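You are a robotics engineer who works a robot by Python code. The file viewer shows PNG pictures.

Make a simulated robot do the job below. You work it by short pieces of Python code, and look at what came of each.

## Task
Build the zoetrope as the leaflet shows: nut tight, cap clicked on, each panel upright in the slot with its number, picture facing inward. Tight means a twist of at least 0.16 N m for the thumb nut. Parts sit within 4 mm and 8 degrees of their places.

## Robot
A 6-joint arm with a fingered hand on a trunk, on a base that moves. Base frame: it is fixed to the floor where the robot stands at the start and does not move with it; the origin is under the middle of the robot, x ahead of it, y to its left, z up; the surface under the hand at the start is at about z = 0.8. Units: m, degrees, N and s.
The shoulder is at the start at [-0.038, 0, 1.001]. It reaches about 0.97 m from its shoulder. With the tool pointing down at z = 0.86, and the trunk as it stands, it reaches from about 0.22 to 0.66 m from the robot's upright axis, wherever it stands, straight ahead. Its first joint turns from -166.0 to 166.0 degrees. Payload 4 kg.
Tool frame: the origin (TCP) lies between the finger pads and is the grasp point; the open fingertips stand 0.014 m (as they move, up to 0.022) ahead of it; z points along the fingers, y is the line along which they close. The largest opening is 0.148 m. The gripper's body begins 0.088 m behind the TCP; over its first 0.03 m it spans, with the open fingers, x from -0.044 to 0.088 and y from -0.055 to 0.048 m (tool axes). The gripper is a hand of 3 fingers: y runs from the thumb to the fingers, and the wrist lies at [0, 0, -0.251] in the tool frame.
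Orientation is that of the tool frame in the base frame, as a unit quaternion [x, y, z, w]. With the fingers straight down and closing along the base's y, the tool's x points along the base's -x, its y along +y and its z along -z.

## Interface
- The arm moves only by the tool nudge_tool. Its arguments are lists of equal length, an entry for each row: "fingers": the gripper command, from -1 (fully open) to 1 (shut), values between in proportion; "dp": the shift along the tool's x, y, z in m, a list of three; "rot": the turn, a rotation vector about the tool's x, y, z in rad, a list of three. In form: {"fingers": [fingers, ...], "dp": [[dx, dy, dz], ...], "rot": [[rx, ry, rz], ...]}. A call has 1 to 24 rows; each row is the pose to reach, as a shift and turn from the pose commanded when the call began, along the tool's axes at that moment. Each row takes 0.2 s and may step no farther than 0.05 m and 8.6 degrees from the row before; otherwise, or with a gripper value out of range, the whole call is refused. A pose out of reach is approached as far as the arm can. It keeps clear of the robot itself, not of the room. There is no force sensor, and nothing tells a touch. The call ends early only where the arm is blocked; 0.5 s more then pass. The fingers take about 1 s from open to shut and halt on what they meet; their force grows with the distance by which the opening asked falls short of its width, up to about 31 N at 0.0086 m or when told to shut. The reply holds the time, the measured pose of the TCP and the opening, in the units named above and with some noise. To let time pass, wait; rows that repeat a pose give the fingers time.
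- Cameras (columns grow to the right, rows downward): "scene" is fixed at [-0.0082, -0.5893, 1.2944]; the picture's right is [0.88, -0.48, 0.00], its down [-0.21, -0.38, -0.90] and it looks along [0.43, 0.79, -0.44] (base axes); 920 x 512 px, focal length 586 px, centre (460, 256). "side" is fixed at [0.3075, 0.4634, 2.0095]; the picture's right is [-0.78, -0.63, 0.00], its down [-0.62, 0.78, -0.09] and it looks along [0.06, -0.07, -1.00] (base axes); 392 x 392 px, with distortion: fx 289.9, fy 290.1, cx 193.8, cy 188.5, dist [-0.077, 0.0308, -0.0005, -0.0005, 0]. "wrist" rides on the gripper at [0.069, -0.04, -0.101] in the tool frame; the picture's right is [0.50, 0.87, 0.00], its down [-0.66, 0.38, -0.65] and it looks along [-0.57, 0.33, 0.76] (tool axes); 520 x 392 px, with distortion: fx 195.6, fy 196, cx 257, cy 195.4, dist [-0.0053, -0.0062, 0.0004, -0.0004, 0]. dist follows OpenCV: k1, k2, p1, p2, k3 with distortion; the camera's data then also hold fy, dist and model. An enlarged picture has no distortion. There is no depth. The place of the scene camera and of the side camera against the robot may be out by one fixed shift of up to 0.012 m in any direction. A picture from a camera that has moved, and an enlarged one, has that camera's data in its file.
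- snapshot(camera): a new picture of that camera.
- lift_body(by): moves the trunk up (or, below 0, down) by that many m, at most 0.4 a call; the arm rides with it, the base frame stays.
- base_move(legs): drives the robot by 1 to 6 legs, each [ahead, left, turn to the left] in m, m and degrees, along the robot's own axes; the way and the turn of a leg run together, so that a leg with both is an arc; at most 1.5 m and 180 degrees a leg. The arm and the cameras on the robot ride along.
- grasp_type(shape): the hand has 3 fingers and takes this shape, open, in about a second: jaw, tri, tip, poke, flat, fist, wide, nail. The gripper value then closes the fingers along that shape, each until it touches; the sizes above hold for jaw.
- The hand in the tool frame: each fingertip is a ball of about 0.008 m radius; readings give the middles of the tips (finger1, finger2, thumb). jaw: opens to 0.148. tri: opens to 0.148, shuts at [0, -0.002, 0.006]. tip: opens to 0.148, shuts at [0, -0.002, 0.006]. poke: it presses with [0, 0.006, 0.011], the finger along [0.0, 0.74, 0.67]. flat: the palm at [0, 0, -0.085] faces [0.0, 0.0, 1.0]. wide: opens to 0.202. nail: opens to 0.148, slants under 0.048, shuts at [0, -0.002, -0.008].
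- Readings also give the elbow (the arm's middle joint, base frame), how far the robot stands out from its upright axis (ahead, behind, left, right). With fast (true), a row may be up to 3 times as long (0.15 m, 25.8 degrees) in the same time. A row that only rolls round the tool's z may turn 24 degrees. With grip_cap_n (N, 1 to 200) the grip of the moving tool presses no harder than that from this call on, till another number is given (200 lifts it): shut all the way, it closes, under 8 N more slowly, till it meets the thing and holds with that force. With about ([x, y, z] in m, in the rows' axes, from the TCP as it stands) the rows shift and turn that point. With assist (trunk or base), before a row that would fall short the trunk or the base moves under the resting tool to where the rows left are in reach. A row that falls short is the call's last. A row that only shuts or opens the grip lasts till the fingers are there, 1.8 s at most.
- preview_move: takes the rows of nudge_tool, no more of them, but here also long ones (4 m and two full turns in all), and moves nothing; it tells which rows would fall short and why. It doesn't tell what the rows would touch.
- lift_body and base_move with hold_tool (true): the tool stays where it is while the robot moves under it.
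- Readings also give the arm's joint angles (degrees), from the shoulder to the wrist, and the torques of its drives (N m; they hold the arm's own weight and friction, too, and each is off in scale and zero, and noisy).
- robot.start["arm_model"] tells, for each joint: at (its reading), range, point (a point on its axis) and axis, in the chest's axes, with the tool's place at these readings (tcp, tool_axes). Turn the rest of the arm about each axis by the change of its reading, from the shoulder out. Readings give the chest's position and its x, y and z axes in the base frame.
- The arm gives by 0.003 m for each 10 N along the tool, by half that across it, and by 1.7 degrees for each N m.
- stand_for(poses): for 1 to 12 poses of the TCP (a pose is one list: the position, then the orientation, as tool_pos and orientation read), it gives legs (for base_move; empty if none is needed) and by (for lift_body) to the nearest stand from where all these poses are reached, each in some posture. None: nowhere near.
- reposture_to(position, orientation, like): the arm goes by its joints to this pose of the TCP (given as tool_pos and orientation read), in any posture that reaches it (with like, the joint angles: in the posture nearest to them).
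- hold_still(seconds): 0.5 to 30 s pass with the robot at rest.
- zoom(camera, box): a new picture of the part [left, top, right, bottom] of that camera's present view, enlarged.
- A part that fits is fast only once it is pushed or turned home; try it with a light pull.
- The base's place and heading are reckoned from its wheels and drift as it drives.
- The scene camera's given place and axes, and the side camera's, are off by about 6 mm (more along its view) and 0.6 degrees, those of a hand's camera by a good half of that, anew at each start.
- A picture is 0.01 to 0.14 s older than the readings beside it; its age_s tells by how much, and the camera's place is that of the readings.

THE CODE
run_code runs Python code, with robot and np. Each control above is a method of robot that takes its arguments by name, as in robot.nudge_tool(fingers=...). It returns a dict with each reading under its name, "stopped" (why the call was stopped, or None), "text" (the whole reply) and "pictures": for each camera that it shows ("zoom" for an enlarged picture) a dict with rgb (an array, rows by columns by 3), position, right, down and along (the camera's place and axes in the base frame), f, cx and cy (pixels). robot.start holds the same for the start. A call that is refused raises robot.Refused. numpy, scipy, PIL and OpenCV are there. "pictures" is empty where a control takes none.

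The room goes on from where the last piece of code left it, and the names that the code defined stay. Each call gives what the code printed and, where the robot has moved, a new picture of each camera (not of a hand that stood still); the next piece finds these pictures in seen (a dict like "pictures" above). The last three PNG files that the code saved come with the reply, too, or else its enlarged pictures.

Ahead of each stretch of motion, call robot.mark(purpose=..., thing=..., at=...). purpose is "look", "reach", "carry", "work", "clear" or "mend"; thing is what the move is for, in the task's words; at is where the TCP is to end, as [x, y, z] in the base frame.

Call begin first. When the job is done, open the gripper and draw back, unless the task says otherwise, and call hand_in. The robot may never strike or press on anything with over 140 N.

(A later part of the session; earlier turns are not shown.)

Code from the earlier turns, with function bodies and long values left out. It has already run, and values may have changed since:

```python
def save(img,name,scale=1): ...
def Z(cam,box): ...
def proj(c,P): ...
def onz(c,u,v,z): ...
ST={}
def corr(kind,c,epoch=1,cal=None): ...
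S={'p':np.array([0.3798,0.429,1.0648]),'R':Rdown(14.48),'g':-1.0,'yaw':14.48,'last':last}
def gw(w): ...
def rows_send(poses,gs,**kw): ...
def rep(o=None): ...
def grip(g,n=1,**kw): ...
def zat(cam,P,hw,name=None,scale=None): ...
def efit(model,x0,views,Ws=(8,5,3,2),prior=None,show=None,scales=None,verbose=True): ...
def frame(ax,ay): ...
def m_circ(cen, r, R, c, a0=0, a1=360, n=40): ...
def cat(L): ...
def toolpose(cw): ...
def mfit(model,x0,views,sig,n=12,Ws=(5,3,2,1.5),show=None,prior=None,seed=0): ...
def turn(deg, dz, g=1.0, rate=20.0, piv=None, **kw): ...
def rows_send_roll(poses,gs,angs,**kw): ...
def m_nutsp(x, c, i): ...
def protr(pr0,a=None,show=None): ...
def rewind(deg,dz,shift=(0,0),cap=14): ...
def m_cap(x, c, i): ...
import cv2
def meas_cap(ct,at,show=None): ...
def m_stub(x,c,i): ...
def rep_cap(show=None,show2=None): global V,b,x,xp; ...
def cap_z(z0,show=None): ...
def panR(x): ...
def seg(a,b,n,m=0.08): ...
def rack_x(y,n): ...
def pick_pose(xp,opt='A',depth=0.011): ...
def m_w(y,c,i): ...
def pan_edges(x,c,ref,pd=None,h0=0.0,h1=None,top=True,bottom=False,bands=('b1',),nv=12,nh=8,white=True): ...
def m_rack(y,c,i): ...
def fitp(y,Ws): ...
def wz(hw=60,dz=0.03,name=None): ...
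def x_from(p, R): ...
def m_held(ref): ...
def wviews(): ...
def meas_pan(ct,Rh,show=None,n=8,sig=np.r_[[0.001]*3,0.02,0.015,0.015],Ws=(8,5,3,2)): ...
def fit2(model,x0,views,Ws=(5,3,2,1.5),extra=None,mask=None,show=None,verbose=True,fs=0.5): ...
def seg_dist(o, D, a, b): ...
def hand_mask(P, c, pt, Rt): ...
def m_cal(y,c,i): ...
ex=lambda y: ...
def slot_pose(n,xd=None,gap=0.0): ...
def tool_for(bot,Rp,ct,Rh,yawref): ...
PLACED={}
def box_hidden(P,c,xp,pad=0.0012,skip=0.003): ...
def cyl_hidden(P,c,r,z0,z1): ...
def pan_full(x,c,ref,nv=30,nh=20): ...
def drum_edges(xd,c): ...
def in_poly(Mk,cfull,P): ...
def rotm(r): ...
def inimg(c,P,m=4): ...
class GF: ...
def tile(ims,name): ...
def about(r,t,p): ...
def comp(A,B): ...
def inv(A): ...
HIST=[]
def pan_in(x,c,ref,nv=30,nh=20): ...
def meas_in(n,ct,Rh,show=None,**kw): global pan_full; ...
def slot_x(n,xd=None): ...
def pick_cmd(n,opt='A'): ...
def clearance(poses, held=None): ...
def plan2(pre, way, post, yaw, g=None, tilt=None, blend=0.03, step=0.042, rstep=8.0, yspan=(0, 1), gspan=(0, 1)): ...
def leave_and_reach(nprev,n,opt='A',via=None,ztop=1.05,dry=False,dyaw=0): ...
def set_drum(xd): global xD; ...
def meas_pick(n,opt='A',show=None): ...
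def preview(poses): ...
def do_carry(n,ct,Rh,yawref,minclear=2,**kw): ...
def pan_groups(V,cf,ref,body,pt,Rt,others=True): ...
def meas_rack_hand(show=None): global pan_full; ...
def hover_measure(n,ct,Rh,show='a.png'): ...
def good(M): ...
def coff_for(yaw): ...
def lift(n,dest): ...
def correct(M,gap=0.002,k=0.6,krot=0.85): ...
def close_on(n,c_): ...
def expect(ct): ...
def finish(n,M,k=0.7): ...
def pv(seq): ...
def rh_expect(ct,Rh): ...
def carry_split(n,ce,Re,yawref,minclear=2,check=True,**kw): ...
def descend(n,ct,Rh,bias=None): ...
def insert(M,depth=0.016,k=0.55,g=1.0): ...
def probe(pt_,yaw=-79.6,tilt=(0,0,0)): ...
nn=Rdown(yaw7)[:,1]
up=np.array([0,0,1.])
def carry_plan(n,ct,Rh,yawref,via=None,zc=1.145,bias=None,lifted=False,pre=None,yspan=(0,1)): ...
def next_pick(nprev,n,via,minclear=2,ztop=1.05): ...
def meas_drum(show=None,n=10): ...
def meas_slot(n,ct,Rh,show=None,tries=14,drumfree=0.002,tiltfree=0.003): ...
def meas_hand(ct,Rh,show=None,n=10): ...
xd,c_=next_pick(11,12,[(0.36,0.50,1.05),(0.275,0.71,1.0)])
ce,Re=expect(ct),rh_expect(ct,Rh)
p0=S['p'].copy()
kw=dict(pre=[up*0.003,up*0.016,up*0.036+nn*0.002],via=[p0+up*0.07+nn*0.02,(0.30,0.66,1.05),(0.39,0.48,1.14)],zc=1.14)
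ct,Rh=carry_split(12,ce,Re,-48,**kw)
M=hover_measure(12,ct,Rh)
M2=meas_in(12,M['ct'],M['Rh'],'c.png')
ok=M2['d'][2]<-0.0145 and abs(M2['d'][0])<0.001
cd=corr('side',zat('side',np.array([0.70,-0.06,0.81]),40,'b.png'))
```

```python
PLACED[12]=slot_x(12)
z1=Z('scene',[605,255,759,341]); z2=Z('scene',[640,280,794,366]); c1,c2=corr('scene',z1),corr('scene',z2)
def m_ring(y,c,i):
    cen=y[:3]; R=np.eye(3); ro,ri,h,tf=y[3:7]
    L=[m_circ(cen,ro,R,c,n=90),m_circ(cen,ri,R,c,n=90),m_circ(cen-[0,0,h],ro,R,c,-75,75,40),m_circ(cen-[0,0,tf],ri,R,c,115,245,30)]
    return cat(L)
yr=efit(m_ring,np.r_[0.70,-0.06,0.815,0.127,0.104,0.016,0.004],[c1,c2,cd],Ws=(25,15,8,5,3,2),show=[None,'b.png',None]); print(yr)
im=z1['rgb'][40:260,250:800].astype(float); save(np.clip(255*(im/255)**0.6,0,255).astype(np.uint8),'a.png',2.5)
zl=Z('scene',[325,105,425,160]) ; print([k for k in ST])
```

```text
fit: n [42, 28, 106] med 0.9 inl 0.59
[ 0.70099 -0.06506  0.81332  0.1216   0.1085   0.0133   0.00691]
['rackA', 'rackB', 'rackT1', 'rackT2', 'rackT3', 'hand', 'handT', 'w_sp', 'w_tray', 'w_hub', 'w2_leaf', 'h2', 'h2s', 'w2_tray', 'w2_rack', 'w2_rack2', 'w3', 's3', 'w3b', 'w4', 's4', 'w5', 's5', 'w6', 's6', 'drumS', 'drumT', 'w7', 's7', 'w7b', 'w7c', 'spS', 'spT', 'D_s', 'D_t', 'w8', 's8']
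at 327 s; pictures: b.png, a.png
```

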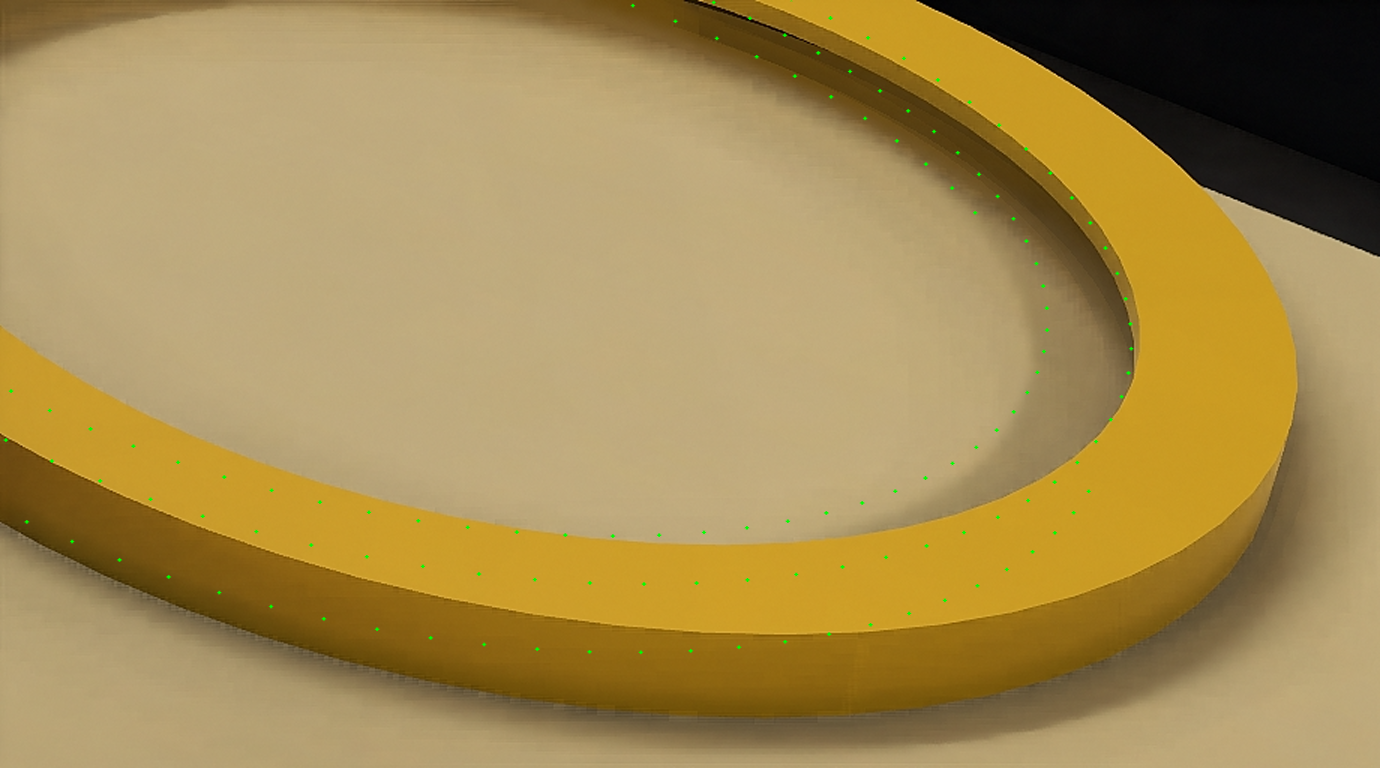

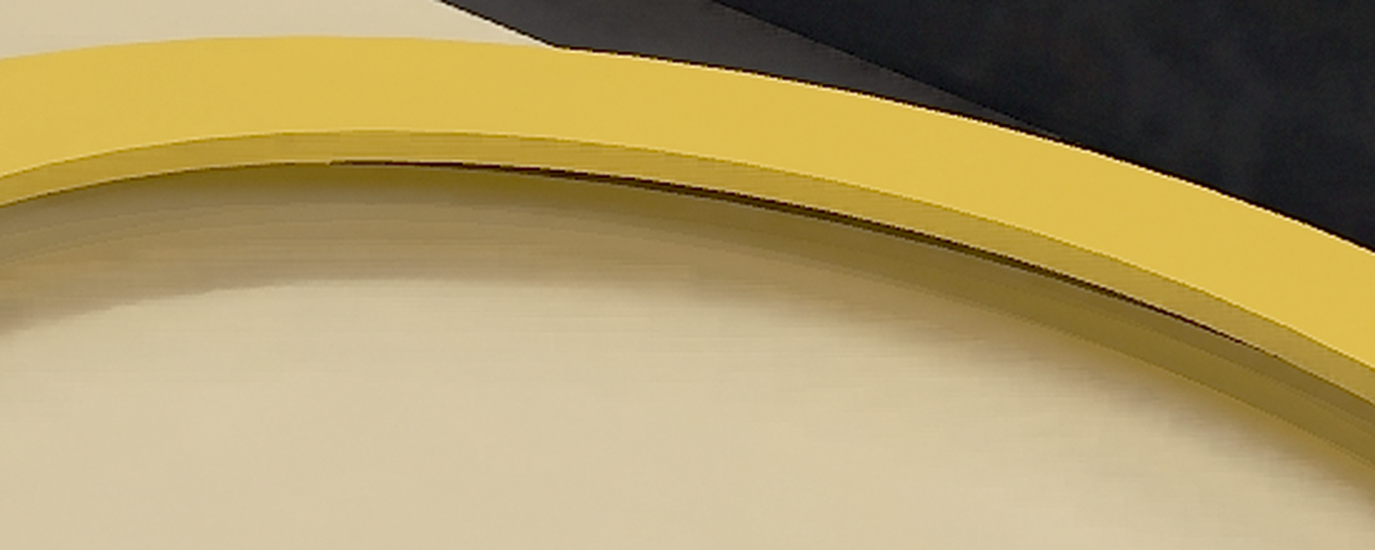

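```python
pts=np.array([onz(cd,u/2.6,v/2.6,0.815) for u,v in ((149,460),(879,455),(515,108),(515,804))]); print(pts,pts.mean(0))
pts2=np.array([onz(cd,u/2.6,v/2.6,0.815) for u,v in ((217,455),(811,455),(515,171),(515,740))]); print(np.linalg.norm(pts-pts.mean(0),axis=1),np.linalg.norm(pts2-pts.mean(0),axis=1))
yr=mfit(m_ring,np.r_[pts.mean(0),0.127,0.104,0.016,0.004],[c1,c2,cd],np.r_[0.002,0.002,0.002,0.001,0.001,0.001,0.0003],Ws=(20,12,8,5,3,2),show=['a.png','b.png','c.png']); print(yr)
```

```text
[[ 0.81055  0.00517  0.815  ]
 [ 0.60819 -0.15841  0.815  ]
 [ 0.79131 -0.18054  0.815  ]
 [ 0.62928  0.02388  0.815  ]] [ 0.70983 -0.07747  0.815  ]
[0.13029 0.12993 0.13138 0.12947] [0.10605 0.10569 0.10732 0.10593]
score 444.2 fit: n [167, 131, 219] med 0.21 inl 0.99
[ 0.71112 -0.07798  0.81436  0.13025  0.1062   0.01593  0.00411]
at 327 s; pictures: a.png, b.png, c.png
```

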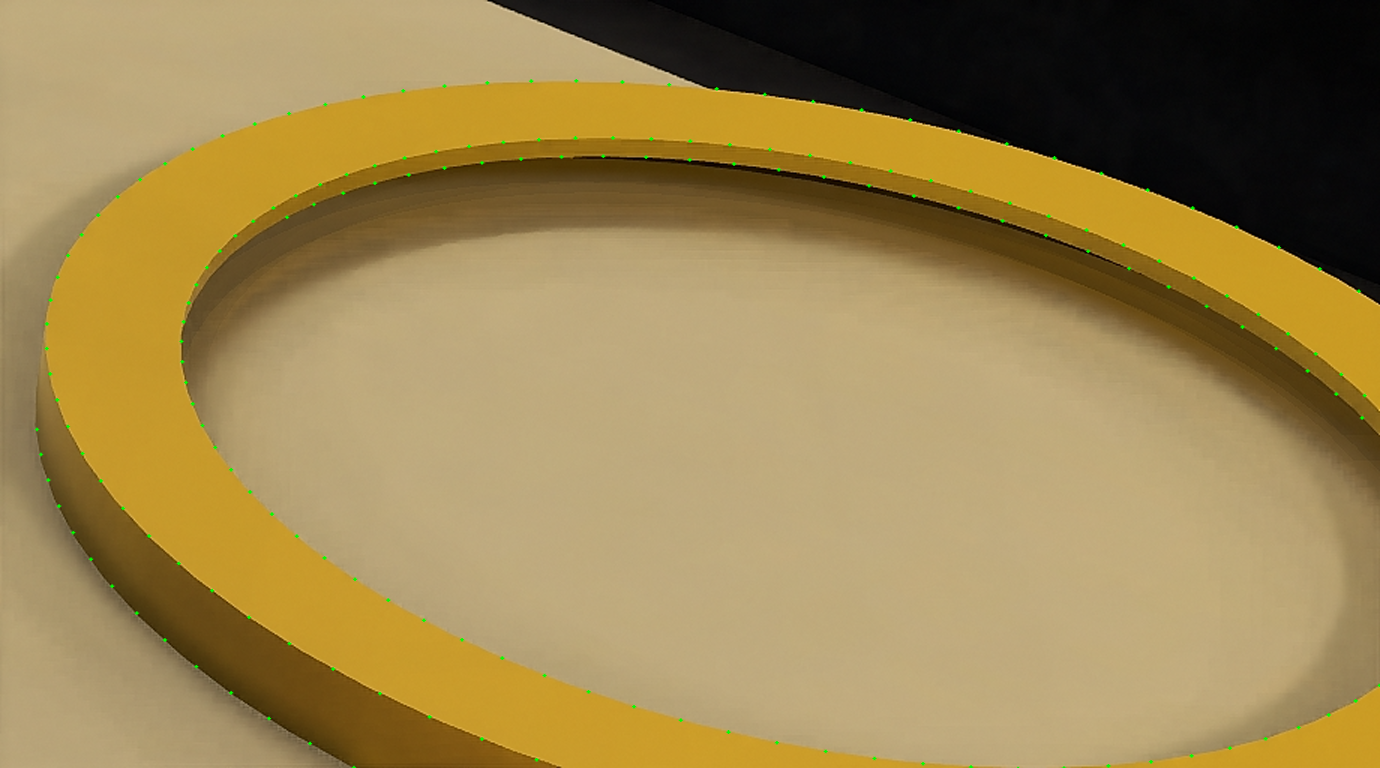

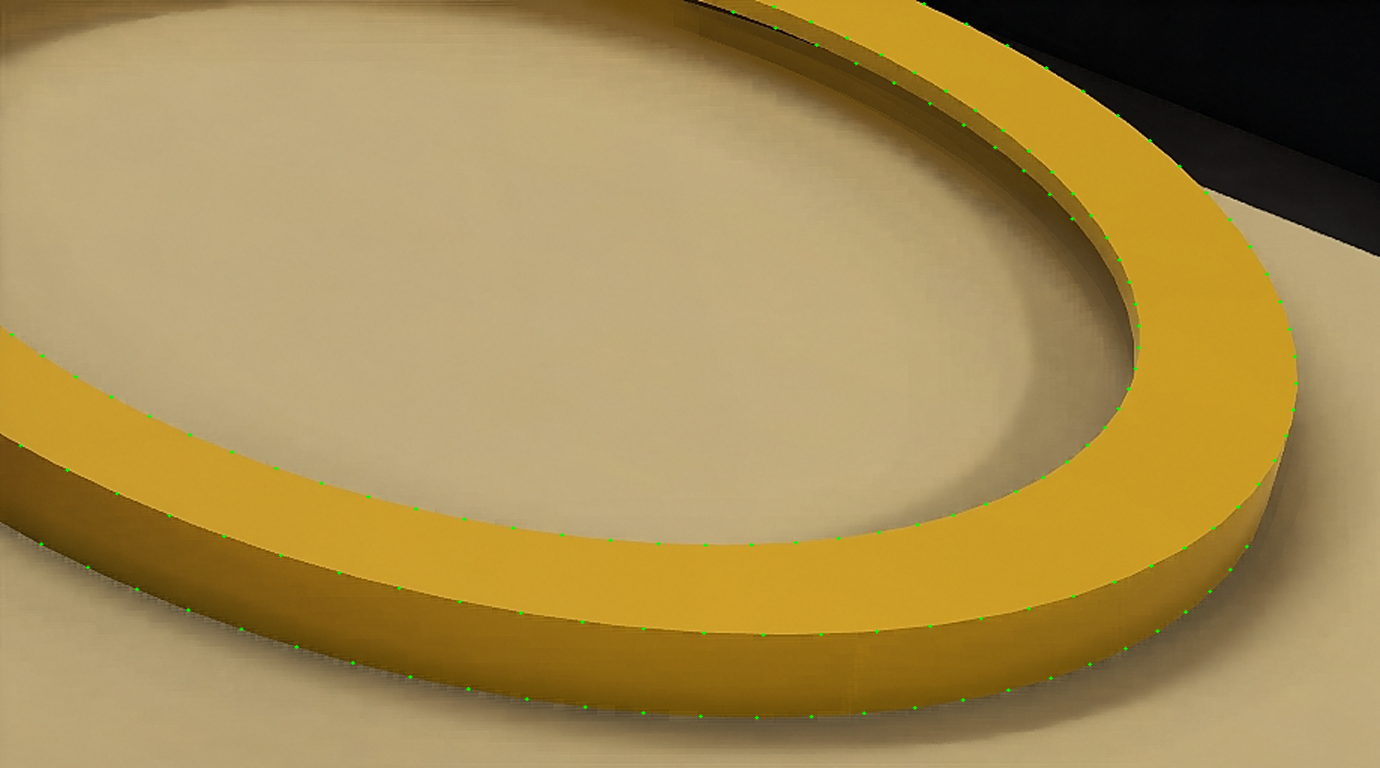

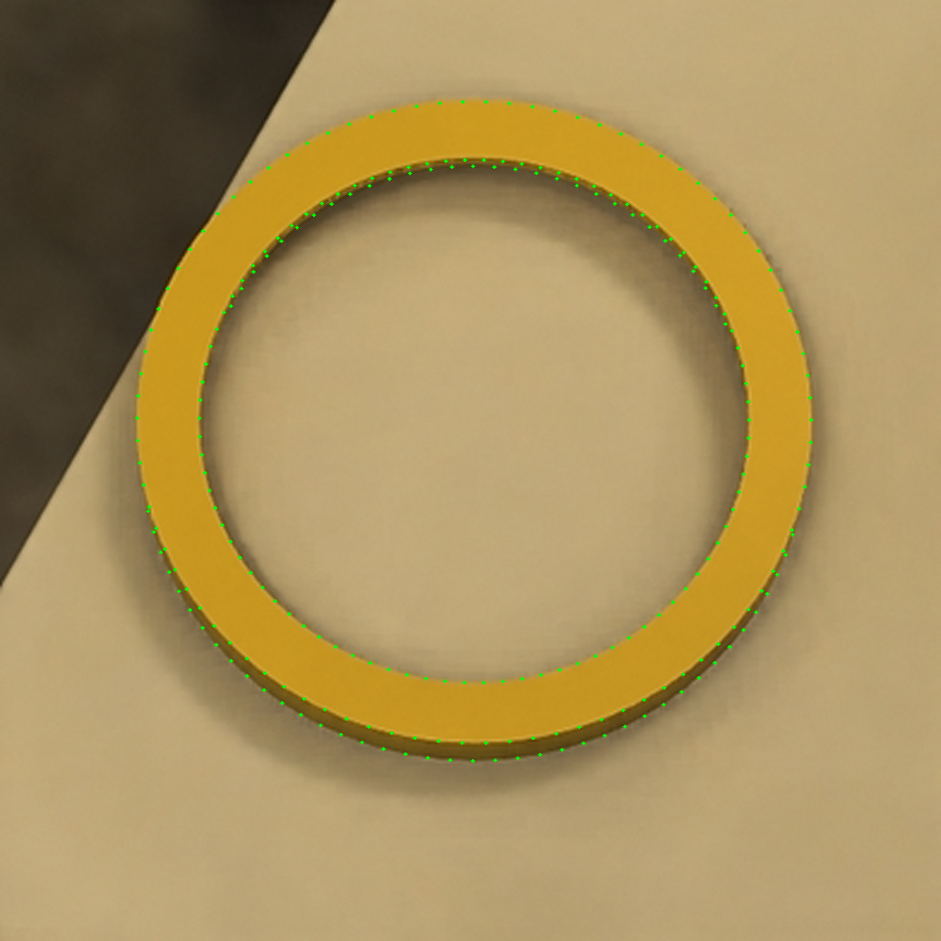

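```python
YR=yr.copy(); azr=125.; er=np.array([np.cos(np.radians(azr)),np.sin(np.radians(azr)),0]); yawr=azr-90
pr=np.r_[YR[:2],0.8165]+er*0.1233+np.array([0.0003,0.001,0]); print(pr)
p0=S['p'].copy(); g0=S['g']; S['g']=gw(0.028)
poses,gs=plan2([p0+up*0.012,p0+up*0.032],[(p0[0],p0[1],1.05),(0.555,0.21,1.04),(pr[0],pr[1],0.92)],[pr+up*0.05,pr+up*0.02,pr+up*0.005,pr],yawr,g=gw(0.062),tilt=[0,0,0],blend=[0.02,0.06,0.05],gspan=(0.3,0.8)); S['g']=g0
cl=clearance([(p0,S['R'])]+poses); print(len(poses),cl); t=preview(poses); print(t.split('\n')[0][:200]); assert 'every row' in t and cl.min()>=2
robot.mark(purpose='clear',thing='panel 12',at=[float(p0[0]),float(p0[1]),float(p0[2]+0.032)])
o=rows_send([(p0,S['R'].copy())],[gw(0.028)])
robot.mark(purpose='reach',thing='yellow ring',at=[float(v) for v in pr])
o=rows_send(poses,gs); S['yaw']=yawr; rep(o)
cs=corr('scene',zat('scene',pr+[0.02,-0.02,0.01],77,'a.png')); cw=corr('wrist',zat('wrist',pr-[0,0,0.008],110,'b.png'))
xd=meas_drum('c.png')
```

```text
[0.6407  0.02402 0.8165 ]
16 [  7.   7.  18.  24.  23.  30.  46.  60.  74. 102. 138. 169. 188. 198. 198. 198.]
every row is in reach
t 332.1 cmd [0.6407  0.02402 0.8165 ] err mm [-1.5  0.4  0.3] rot err [-0.03  0.11  0.17] w 0.0617 None
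  q [35.9, 41.4, 0.0, 69.7, 7.6, 60.1, -149.8] tau [1.92, -22.66, -0.06, -6.94, -0.11, -0.08, -0.02] chest [0.0191, 0.2349, 1.0063] tips [[0.0341, 0.0191, 0.0062], [-0.0341, 0.019, 0.0056], [0.0005, -0.039, 0.0057]]
drum n 183/210 med 0.31 inl 0.93 score 141 [0.36727 0.27389 0.91332] tilt [0.09 0.02] az 11.76
at 332 s; pictures: scene, wrist, side, a.png, b.png, c.png
```

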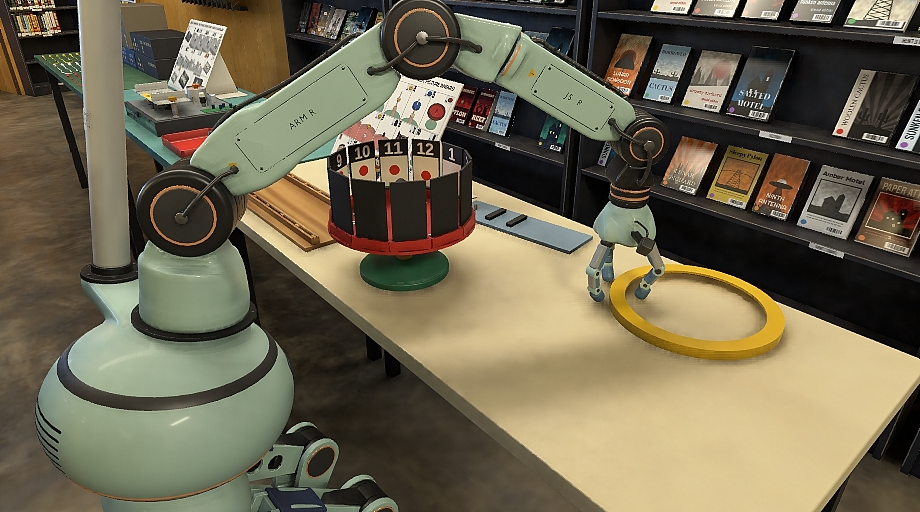

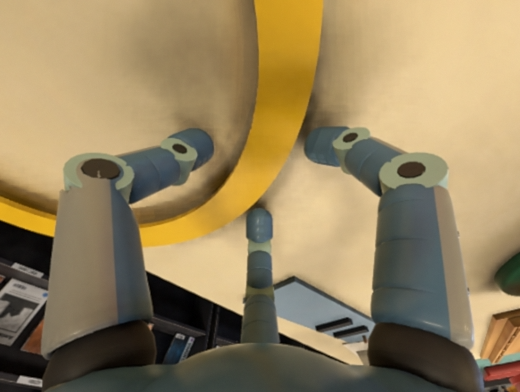

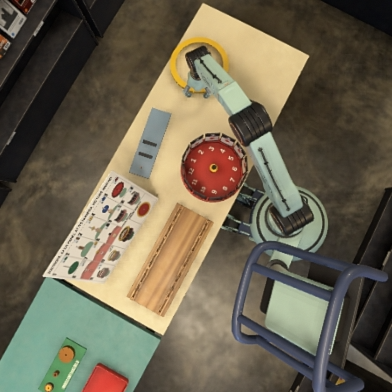

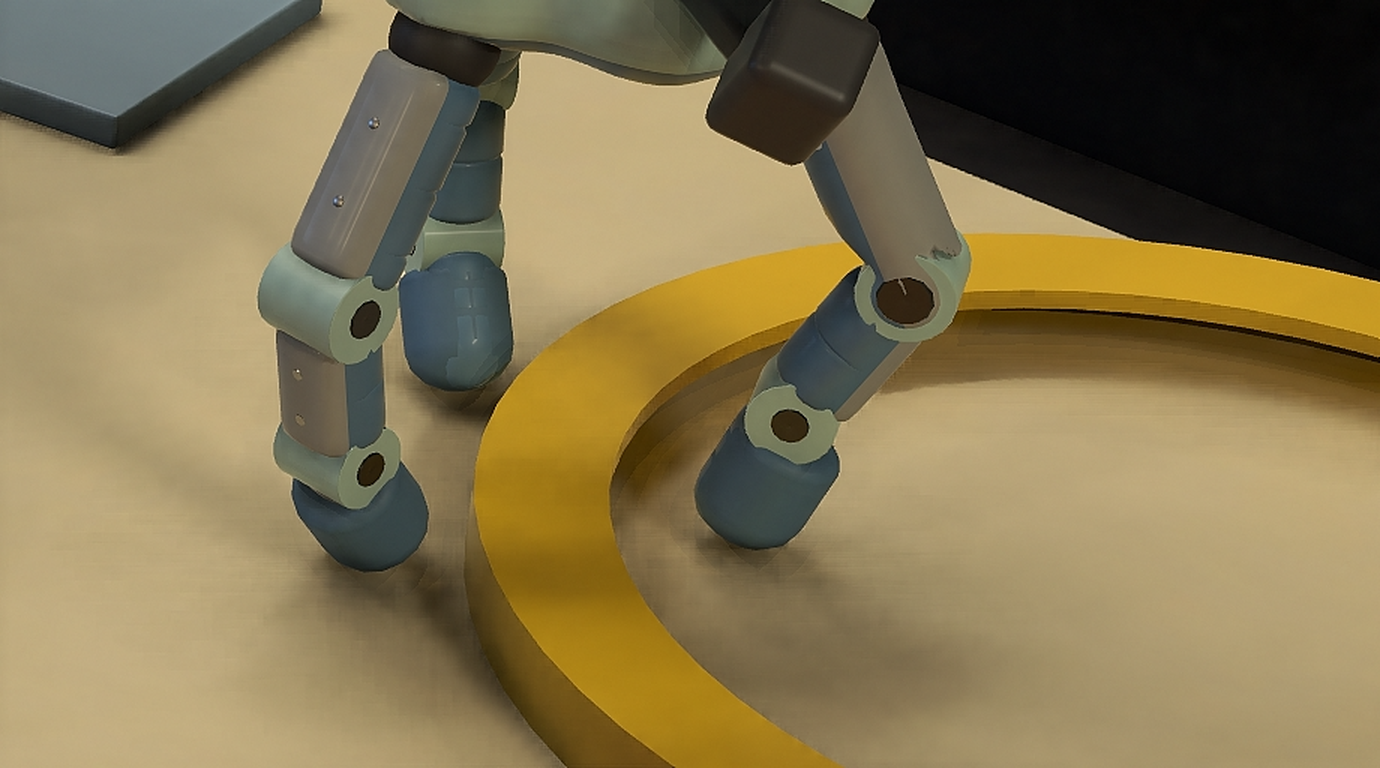

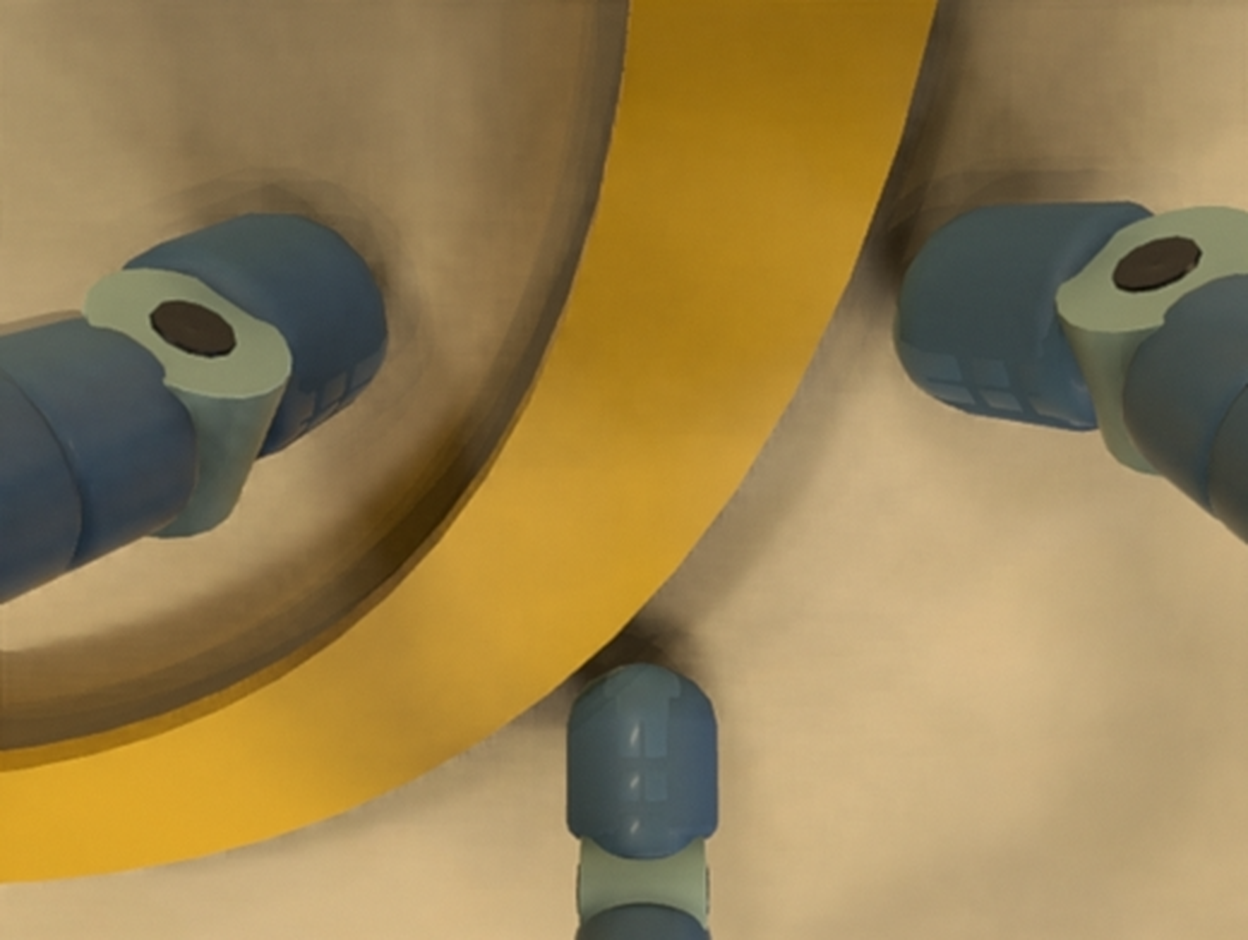

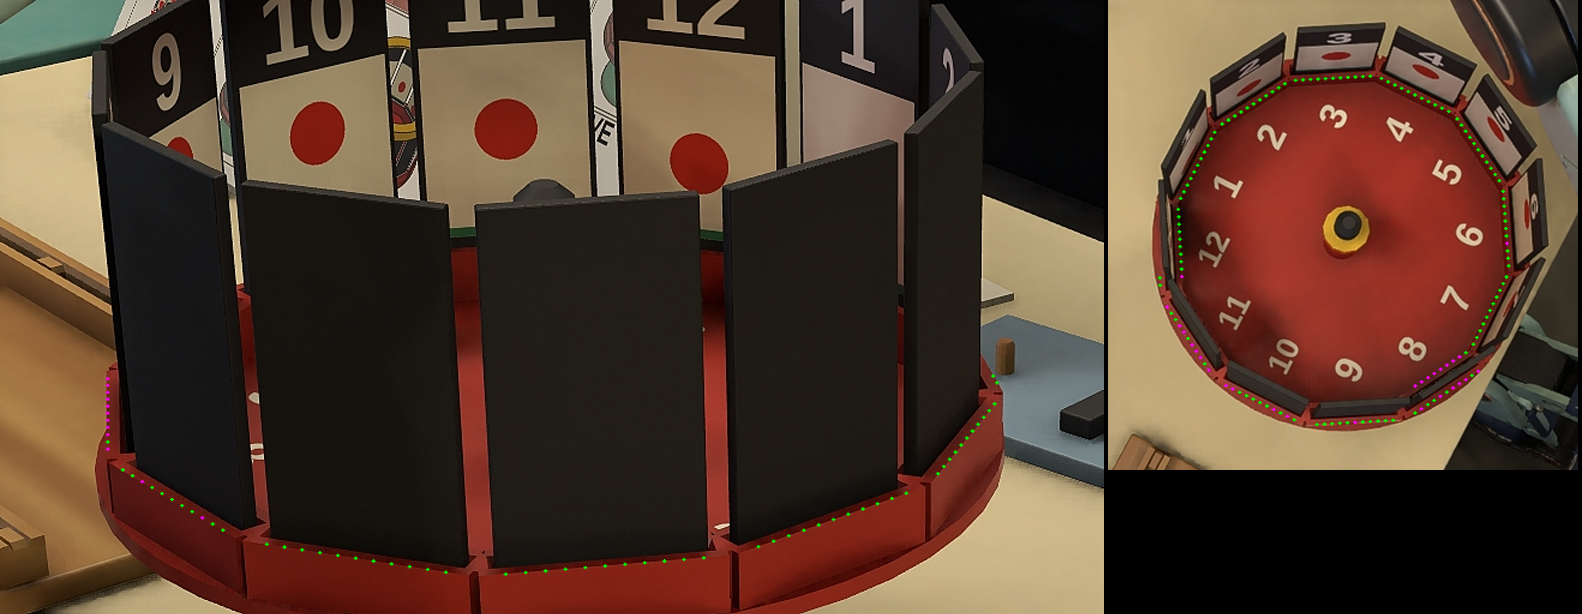

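```python
RO,RI,RHt,RF=0.1302,0.1062,0.016,0.004
def ring_pts(x,c,n=180):
    R=frame(x[3],x[4]); cen=x[:3]; z=R[:,2]; o=R.T@(c['position']-cen); a=np.linspace(0,2*np.pi,n,endpoint=False); e=np.c_[np.cos(a),np.sin(a),0*a]; t=np.c_[-np.sin(a),np.cos(a),0*a]
    L=[(e*RO,t),(e*RI,t)]
    vo=((o-e*RO)*e).sum(1)>0.08*np.linalg.norm(o); L.append(((e*RO-[0,0,RHt])[vo],t[vo]))
    vi=((o-e*RI)*-e).sum(1)>0.25*np.linalg.norm(o); L.append(((e*RI-[0,0,RF])[vi],t[vi]))
    P,T=cat(L); return cen+P@R.T,T@R.T
def yellow(c):
    if '_y' not in c:
        h=cv2.cvtColor(c['rgb'],cv2.COLOR_RGB2HSV); m=((h[...,0]>=14)&(h[...,0]<=32)&(h[...,1]>150)&(h[...,2]>45)).astype(np.uint8); c['_y']=cv2.dilate(m,np.ones((13,13),np.uint8))
    return c['_y']
def ring_groups(x,V,body):
    G=[]
    for c in V:
        P,T=ring_pts(x,c); ok=inimg(c,P); P,T=P[ok],T[ok]
        u=np.round(np.atleast_2d(proj(c,P))).astype(int) if len(P) else np.zeros((0,2),int); ok=yellow(c)[u[:,1],u[:,0]]>0; G.append((c,body,P[ok],T[ok]))
    return G
def fit_ring(x,V,sg=np.r_[[0.02]*3,0.2,0.2],rounds=((20,12,8),(8,5,3),(3,2,1.5)),show=None,n=5):
    x=x.copy()
    for Ws in rounds:
        x0=x.copy(); F=GF(ring_groups(x0,V,'r'),lambda y:{'r':about(np.r_[y[3:5],0],y[:3],x0[:3])},lambda y:y/sg)
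        y=F.multi(np.zeros(5),np.minimum(sg,np.r_[[0.0002]*3,0.002,0.002]*Ws[0]),n=n,Ws=Ws); x=x0+y
    print('ring',F.info,x[:3],'tilt',np.degrees(x[3:5]).round(2))
    if show: tile([F.draw(y,c,1.0 if c['rgb'].shape[1]>800 else 1.3) for c in V][:3],show)
    return x
def rviews(): return [corr('wrist',Z('wrist',[170,0,370,151])),corr('wrist',Z('wrist',[130,120,330,271])),corr('wrist',Z('wrist',[0,110,200,261]))]
V=rviews(); pt,Rt=toolpose(V[0]); xr=fit_ring(np.r_[YR[:3],0,0],V,sg=np.r_[[0.003]*3,0.001,0.001],rounds=((10,6,3),(3,2,1.5)),show='a.png'); print('centre in tool',Rt.T@(xr[:3]-pt)*1000,pt)
set_drum(xd)
def meas_tops(show=None):
    cs=corr('scene',zat('scene',np.array([0.3677,0.2742,0.975]),85)); cd=corr('side',zat('side',np.array([0.3677,0.2742,0.96]),42)); out={}; ims=[cv2.resize(cs['rgb'],None,fx=1.1,fy=1.1),cv2.resize(cd['rgb'],None,fx=1.5,fy=1.5,interpolation=cv2.INTER_CUBIC)]
    for k,xp in PLACED.items():
        G=[]; R=panR(xp); pv=xp[:3]-R[:,2]*0.102
        for c in (cs,cd):
            P,T=pan_edges(xp,c,xp,h1=0.085,bands=('b1',) if c is cs else (),nv=14 if c is cs else 0,nh=10); ok=inimg(c,P)
            for j,xq in PLACED.items():
                if j!=k: ok&=~box_hidden(P,c,xq,pad=0.002,skip=0)
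            G.append((c,'p',P[ok],T[ok]))
        F=GF(G,lambda y:{'p':about(R@np.array([y[0],y[1],0]),R@np.array([0,y[2],y[3]]),pv)},lambda y:y/np.r_[0.02,0.04,0.0005,0.001])
        y=F.multi(np.zeros(4),np.r_[0.008,0.02,0,0.0003],n=14,Ws=(8,5,3,1.5)); Q,t=F.xf(y)['p']; top=Q@xp[:3]+t; d=R.T@(top-xp[:3]); out[k]=x_from(top,Q@R)
        print(k,F.info,'top off (in,along,up) mm',(d*1000).round(1),'lean',np.degrees(y[:2]).round(1))
        U=F.uv(y); j=0
        for g in F.G:
            i=0 if g[0] is cs else 1
            for u in U[j:j+len(g[2])]: cv2.circle(ims[i],tuple(np.round(((u+.5)*(1.1,1.5)[i]-.5)*16).astype(int).tolist()),16,(0,255,0),-1,cv2.LINE_AA,4)
            j+=len(g[2])
    if show: tile(ims,show)
    return out
TOPS=meas_tops('b.png')
```

```text
ring n 184/193 med 0.19 inl 0.95 score 157 [ 0.70963 -0.07519  0.81572] tilt [-0.08 -0.06]
centre in tool [   0.96245 -124.06646    0.38671] [0.6392  0.02695 0.81629]
1 n 66/67 med 0.21 inl 0.95 score 55 top off (in,along,up) mm [-0.1 -0.3  0.1] lean [ 0.1 -0.1]
2 n 48/51 med 0.40 inl 0.77 score 32 top off (in,along,up) mm [-0.  -0.5  0.7] lean [ 0.3 -0. ]
3 n 50/62 med 0.21 inl 0.98 score 42 top off (in,along,up) mm [ 0.7 -0.1 -0.4] lean [0.1 0.4]
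4 n 73/74 med 0.17 inl 0.89 score 59 top off (in,along,up) mm [ 1.2 -0.1  0.2] lean [-0.   0.7]
5 n 60/70 med 0.27 inl 0.93 score 47 top off (in,along,up) mm [ 0.9 -0.3  0.3] lean [-0.   0.5]
6 n 60/71 med 0.26 inl 0.93 score 51 top off (in,along,up) mm [0.5 0.3 0.3] lean [-0.1  0.3]
7 n 60/74 med 0.22 inl 0.92 score 48 top off (in,along,up) mm [-0.   0.   0.2] lean [-0.1 -0. ]
8 n 47/51 med 0.25 inl 0.98 score 38 top off (in,along,up) mm [-0.5  1.3 -0.4] lean [-0.6 -0.3]
9 n 60/61 med 0.17 inl 0.95 score 51 top off (in,along,up) mm [-1.   0.6 -0.1] lean [-0.2 -0.6]
10 n 83/86 med 0.23 inl 0.90 score 67 top off (in,along,up) mm [-1.1 -0.5 -0.3] lean [ 0.1 -0.6]
11 n 84/96 med 0.32 inl 0.96 score 67 top off (in,along,up) mm [-0.5 -0.6 -0.2] lean [ 0.3 -0.3]
12 n 87/91 med 0.35 inl 0.77 score 57 top off (in,along,up) mm [2.6 0.9 0.7] lean [-0.3  1.4]
at 332 s; pictures: b.png
```

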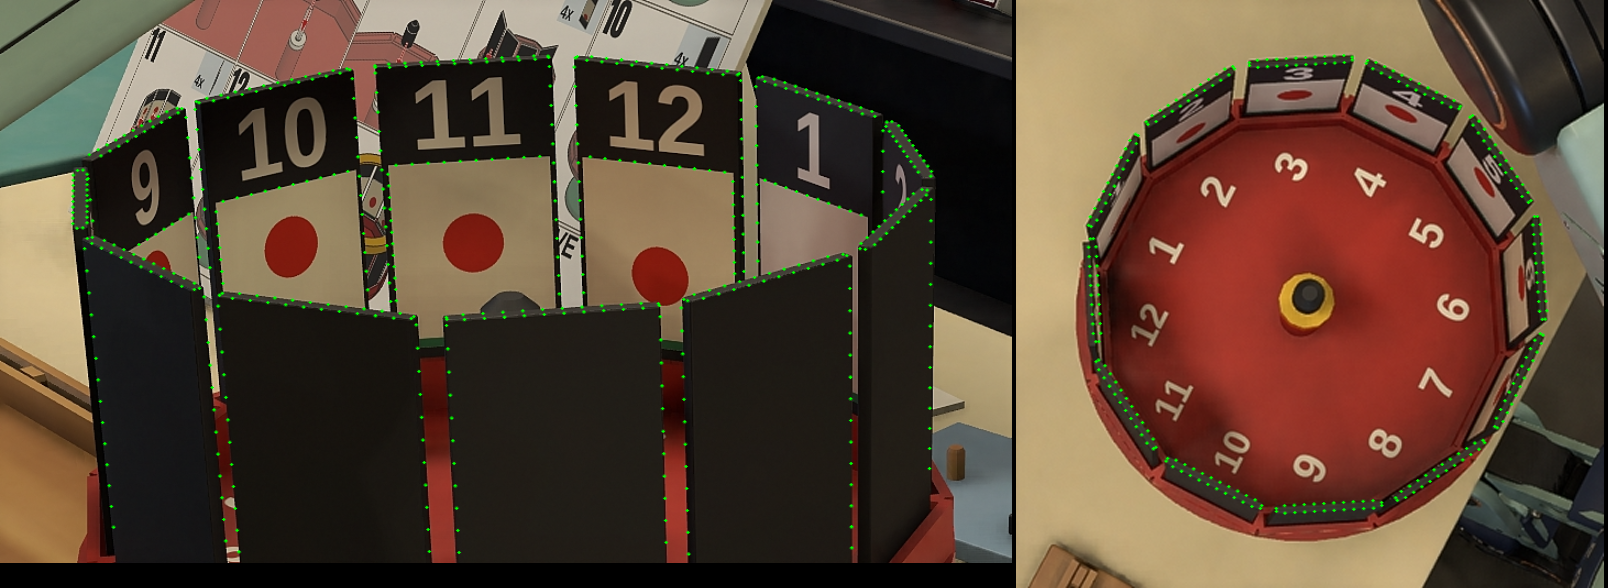

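```python
o=grip(1.0,grip_cap_n=20)
V=rviews(); pt,Rt=toolpose(V[0]); xr=fit_ring(xr,V,sg=np.r_[[0.003]*3,0.02,0.02],rounds=((10,6,3),(3,2,1.5))); print('centre in tool',Rt.T@(xr[:3]-pt)*1000,pt)
cs=corr('scene',zat('scene',pr+[0.02,-0.02,0.01],77,'a.png')); cw=corr('wrist',zat('wrist',pr-[0,0,0.008],80,'b.png'))
```

```text
t 333.8 cmd [0.6407  0.02402 0.8165 ] err mm [-1.1  0.5  0. ] rot err [-0.03  0.11  0.17] w 0.0306 None
  q [35.9, 41.4, 0.0, 69.6, 7.6, 60.1, -149.8] tau [2.45, -23.71, -0.13, -7.61, -0.01, -0.01, -0.02] chest [0.0193, 0.2348, 1.0063] tips [[0.0133, 0.0106, 0.0034], [-0.0132, 0.0116, 0.0023], [0.0001, -0.0225, 0.0058]]
ring n 177/183 med 0.15 inl 0.90 score 150 [ 0.71114 -0.07559  0.8155 ] tilt [-0.13  0.14]
centre in tool [   0.37497 -125.17415    0.27253] [0.63952 0.02707 0.81598]
at 334 s; pictures: scene, wrist, side, a.png, b.png
```

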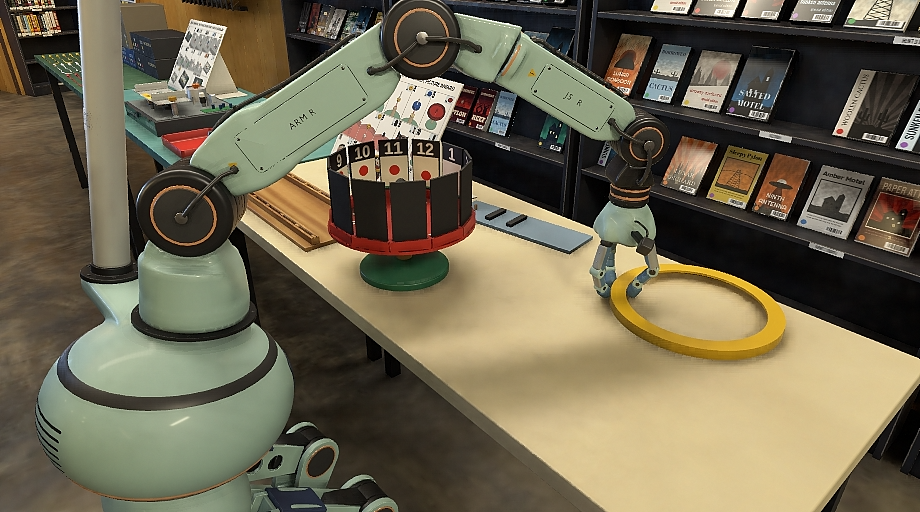

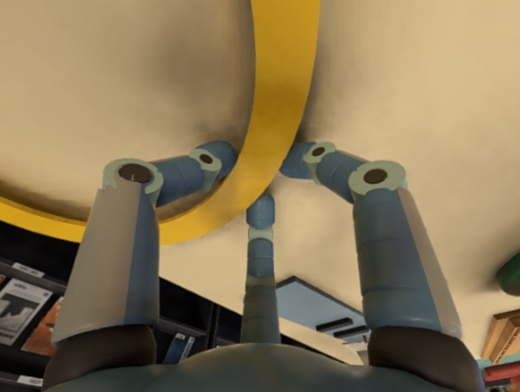

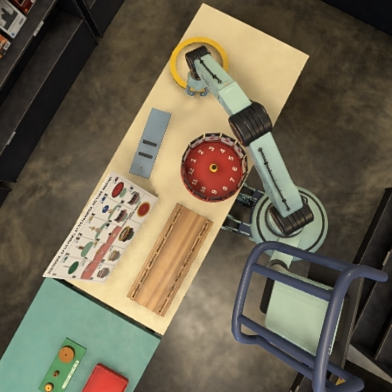

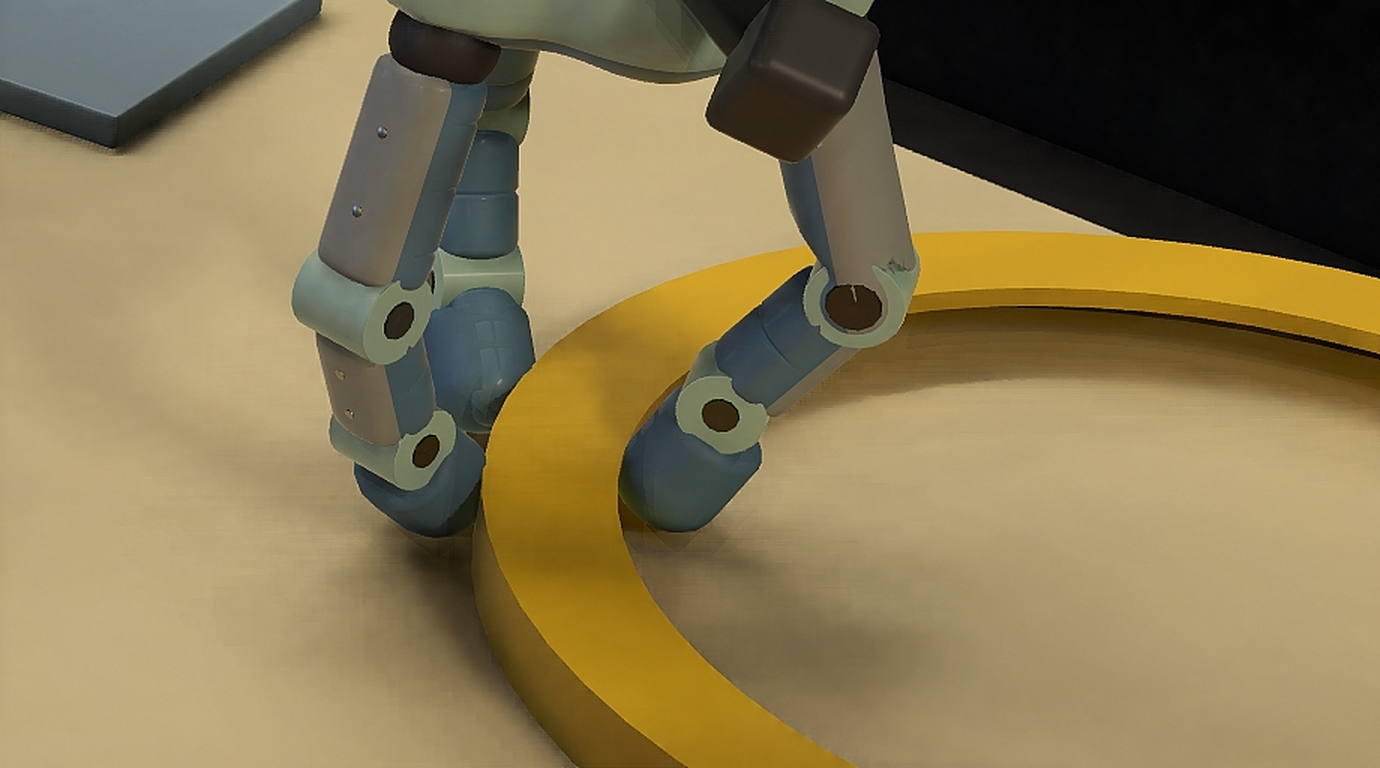

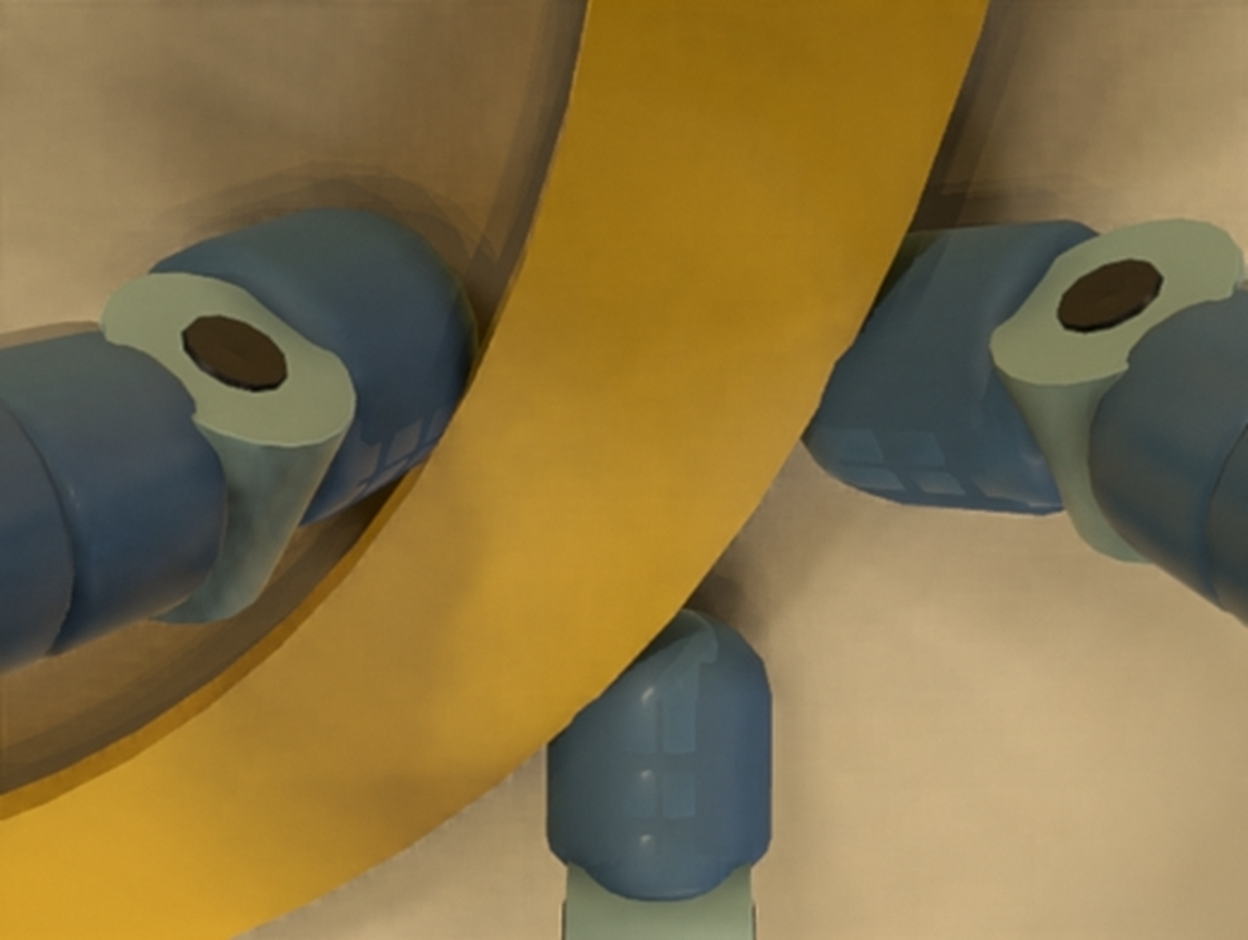

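```python
robot.mark(purpose='carry',thing='yellow ring',at=[0.296,0.377,1.011])
p0=S['p'].copy(); R0=S['R'].copy()
poses=[(p0+[0,0,h],R0) for h in (0.003,0.008,0.016,0.026,0.038,0.050)]
o=rows_send(poses,[1.0]*len(poses),grip_cap_n=20); rep(o)
zs=zat('scene',np.array([0.70,-0.06,0.85]),90,'s1.png')
zt=zat('side',np.array([0.70,-0.06,0.85]),60,'s2.png')
```

```text
t 335.5 cmd [0.6407  0.02402 0.8665 ] err mm [-0.4 -0.8 -0.5] rot err [0.18 0.18 0.02] w 0.0189 None
  q [36.5, 38.4, 0.0, 66.7, 7.5, 66.2, -149.6] tau [2.66, -23.37, 0.16, -7.86, -0.09, -0.07, -0.07] chest [0.0193, 0.2348, 1.0063] tips [[0.006, 0.0044, 0.0021], [-0.0063, 0.0048, 0.0014], [-0.0005, -0.011, 0.0015]]
at 336 s; pictures: scene, wrist, side, s1.png, s2.png
```

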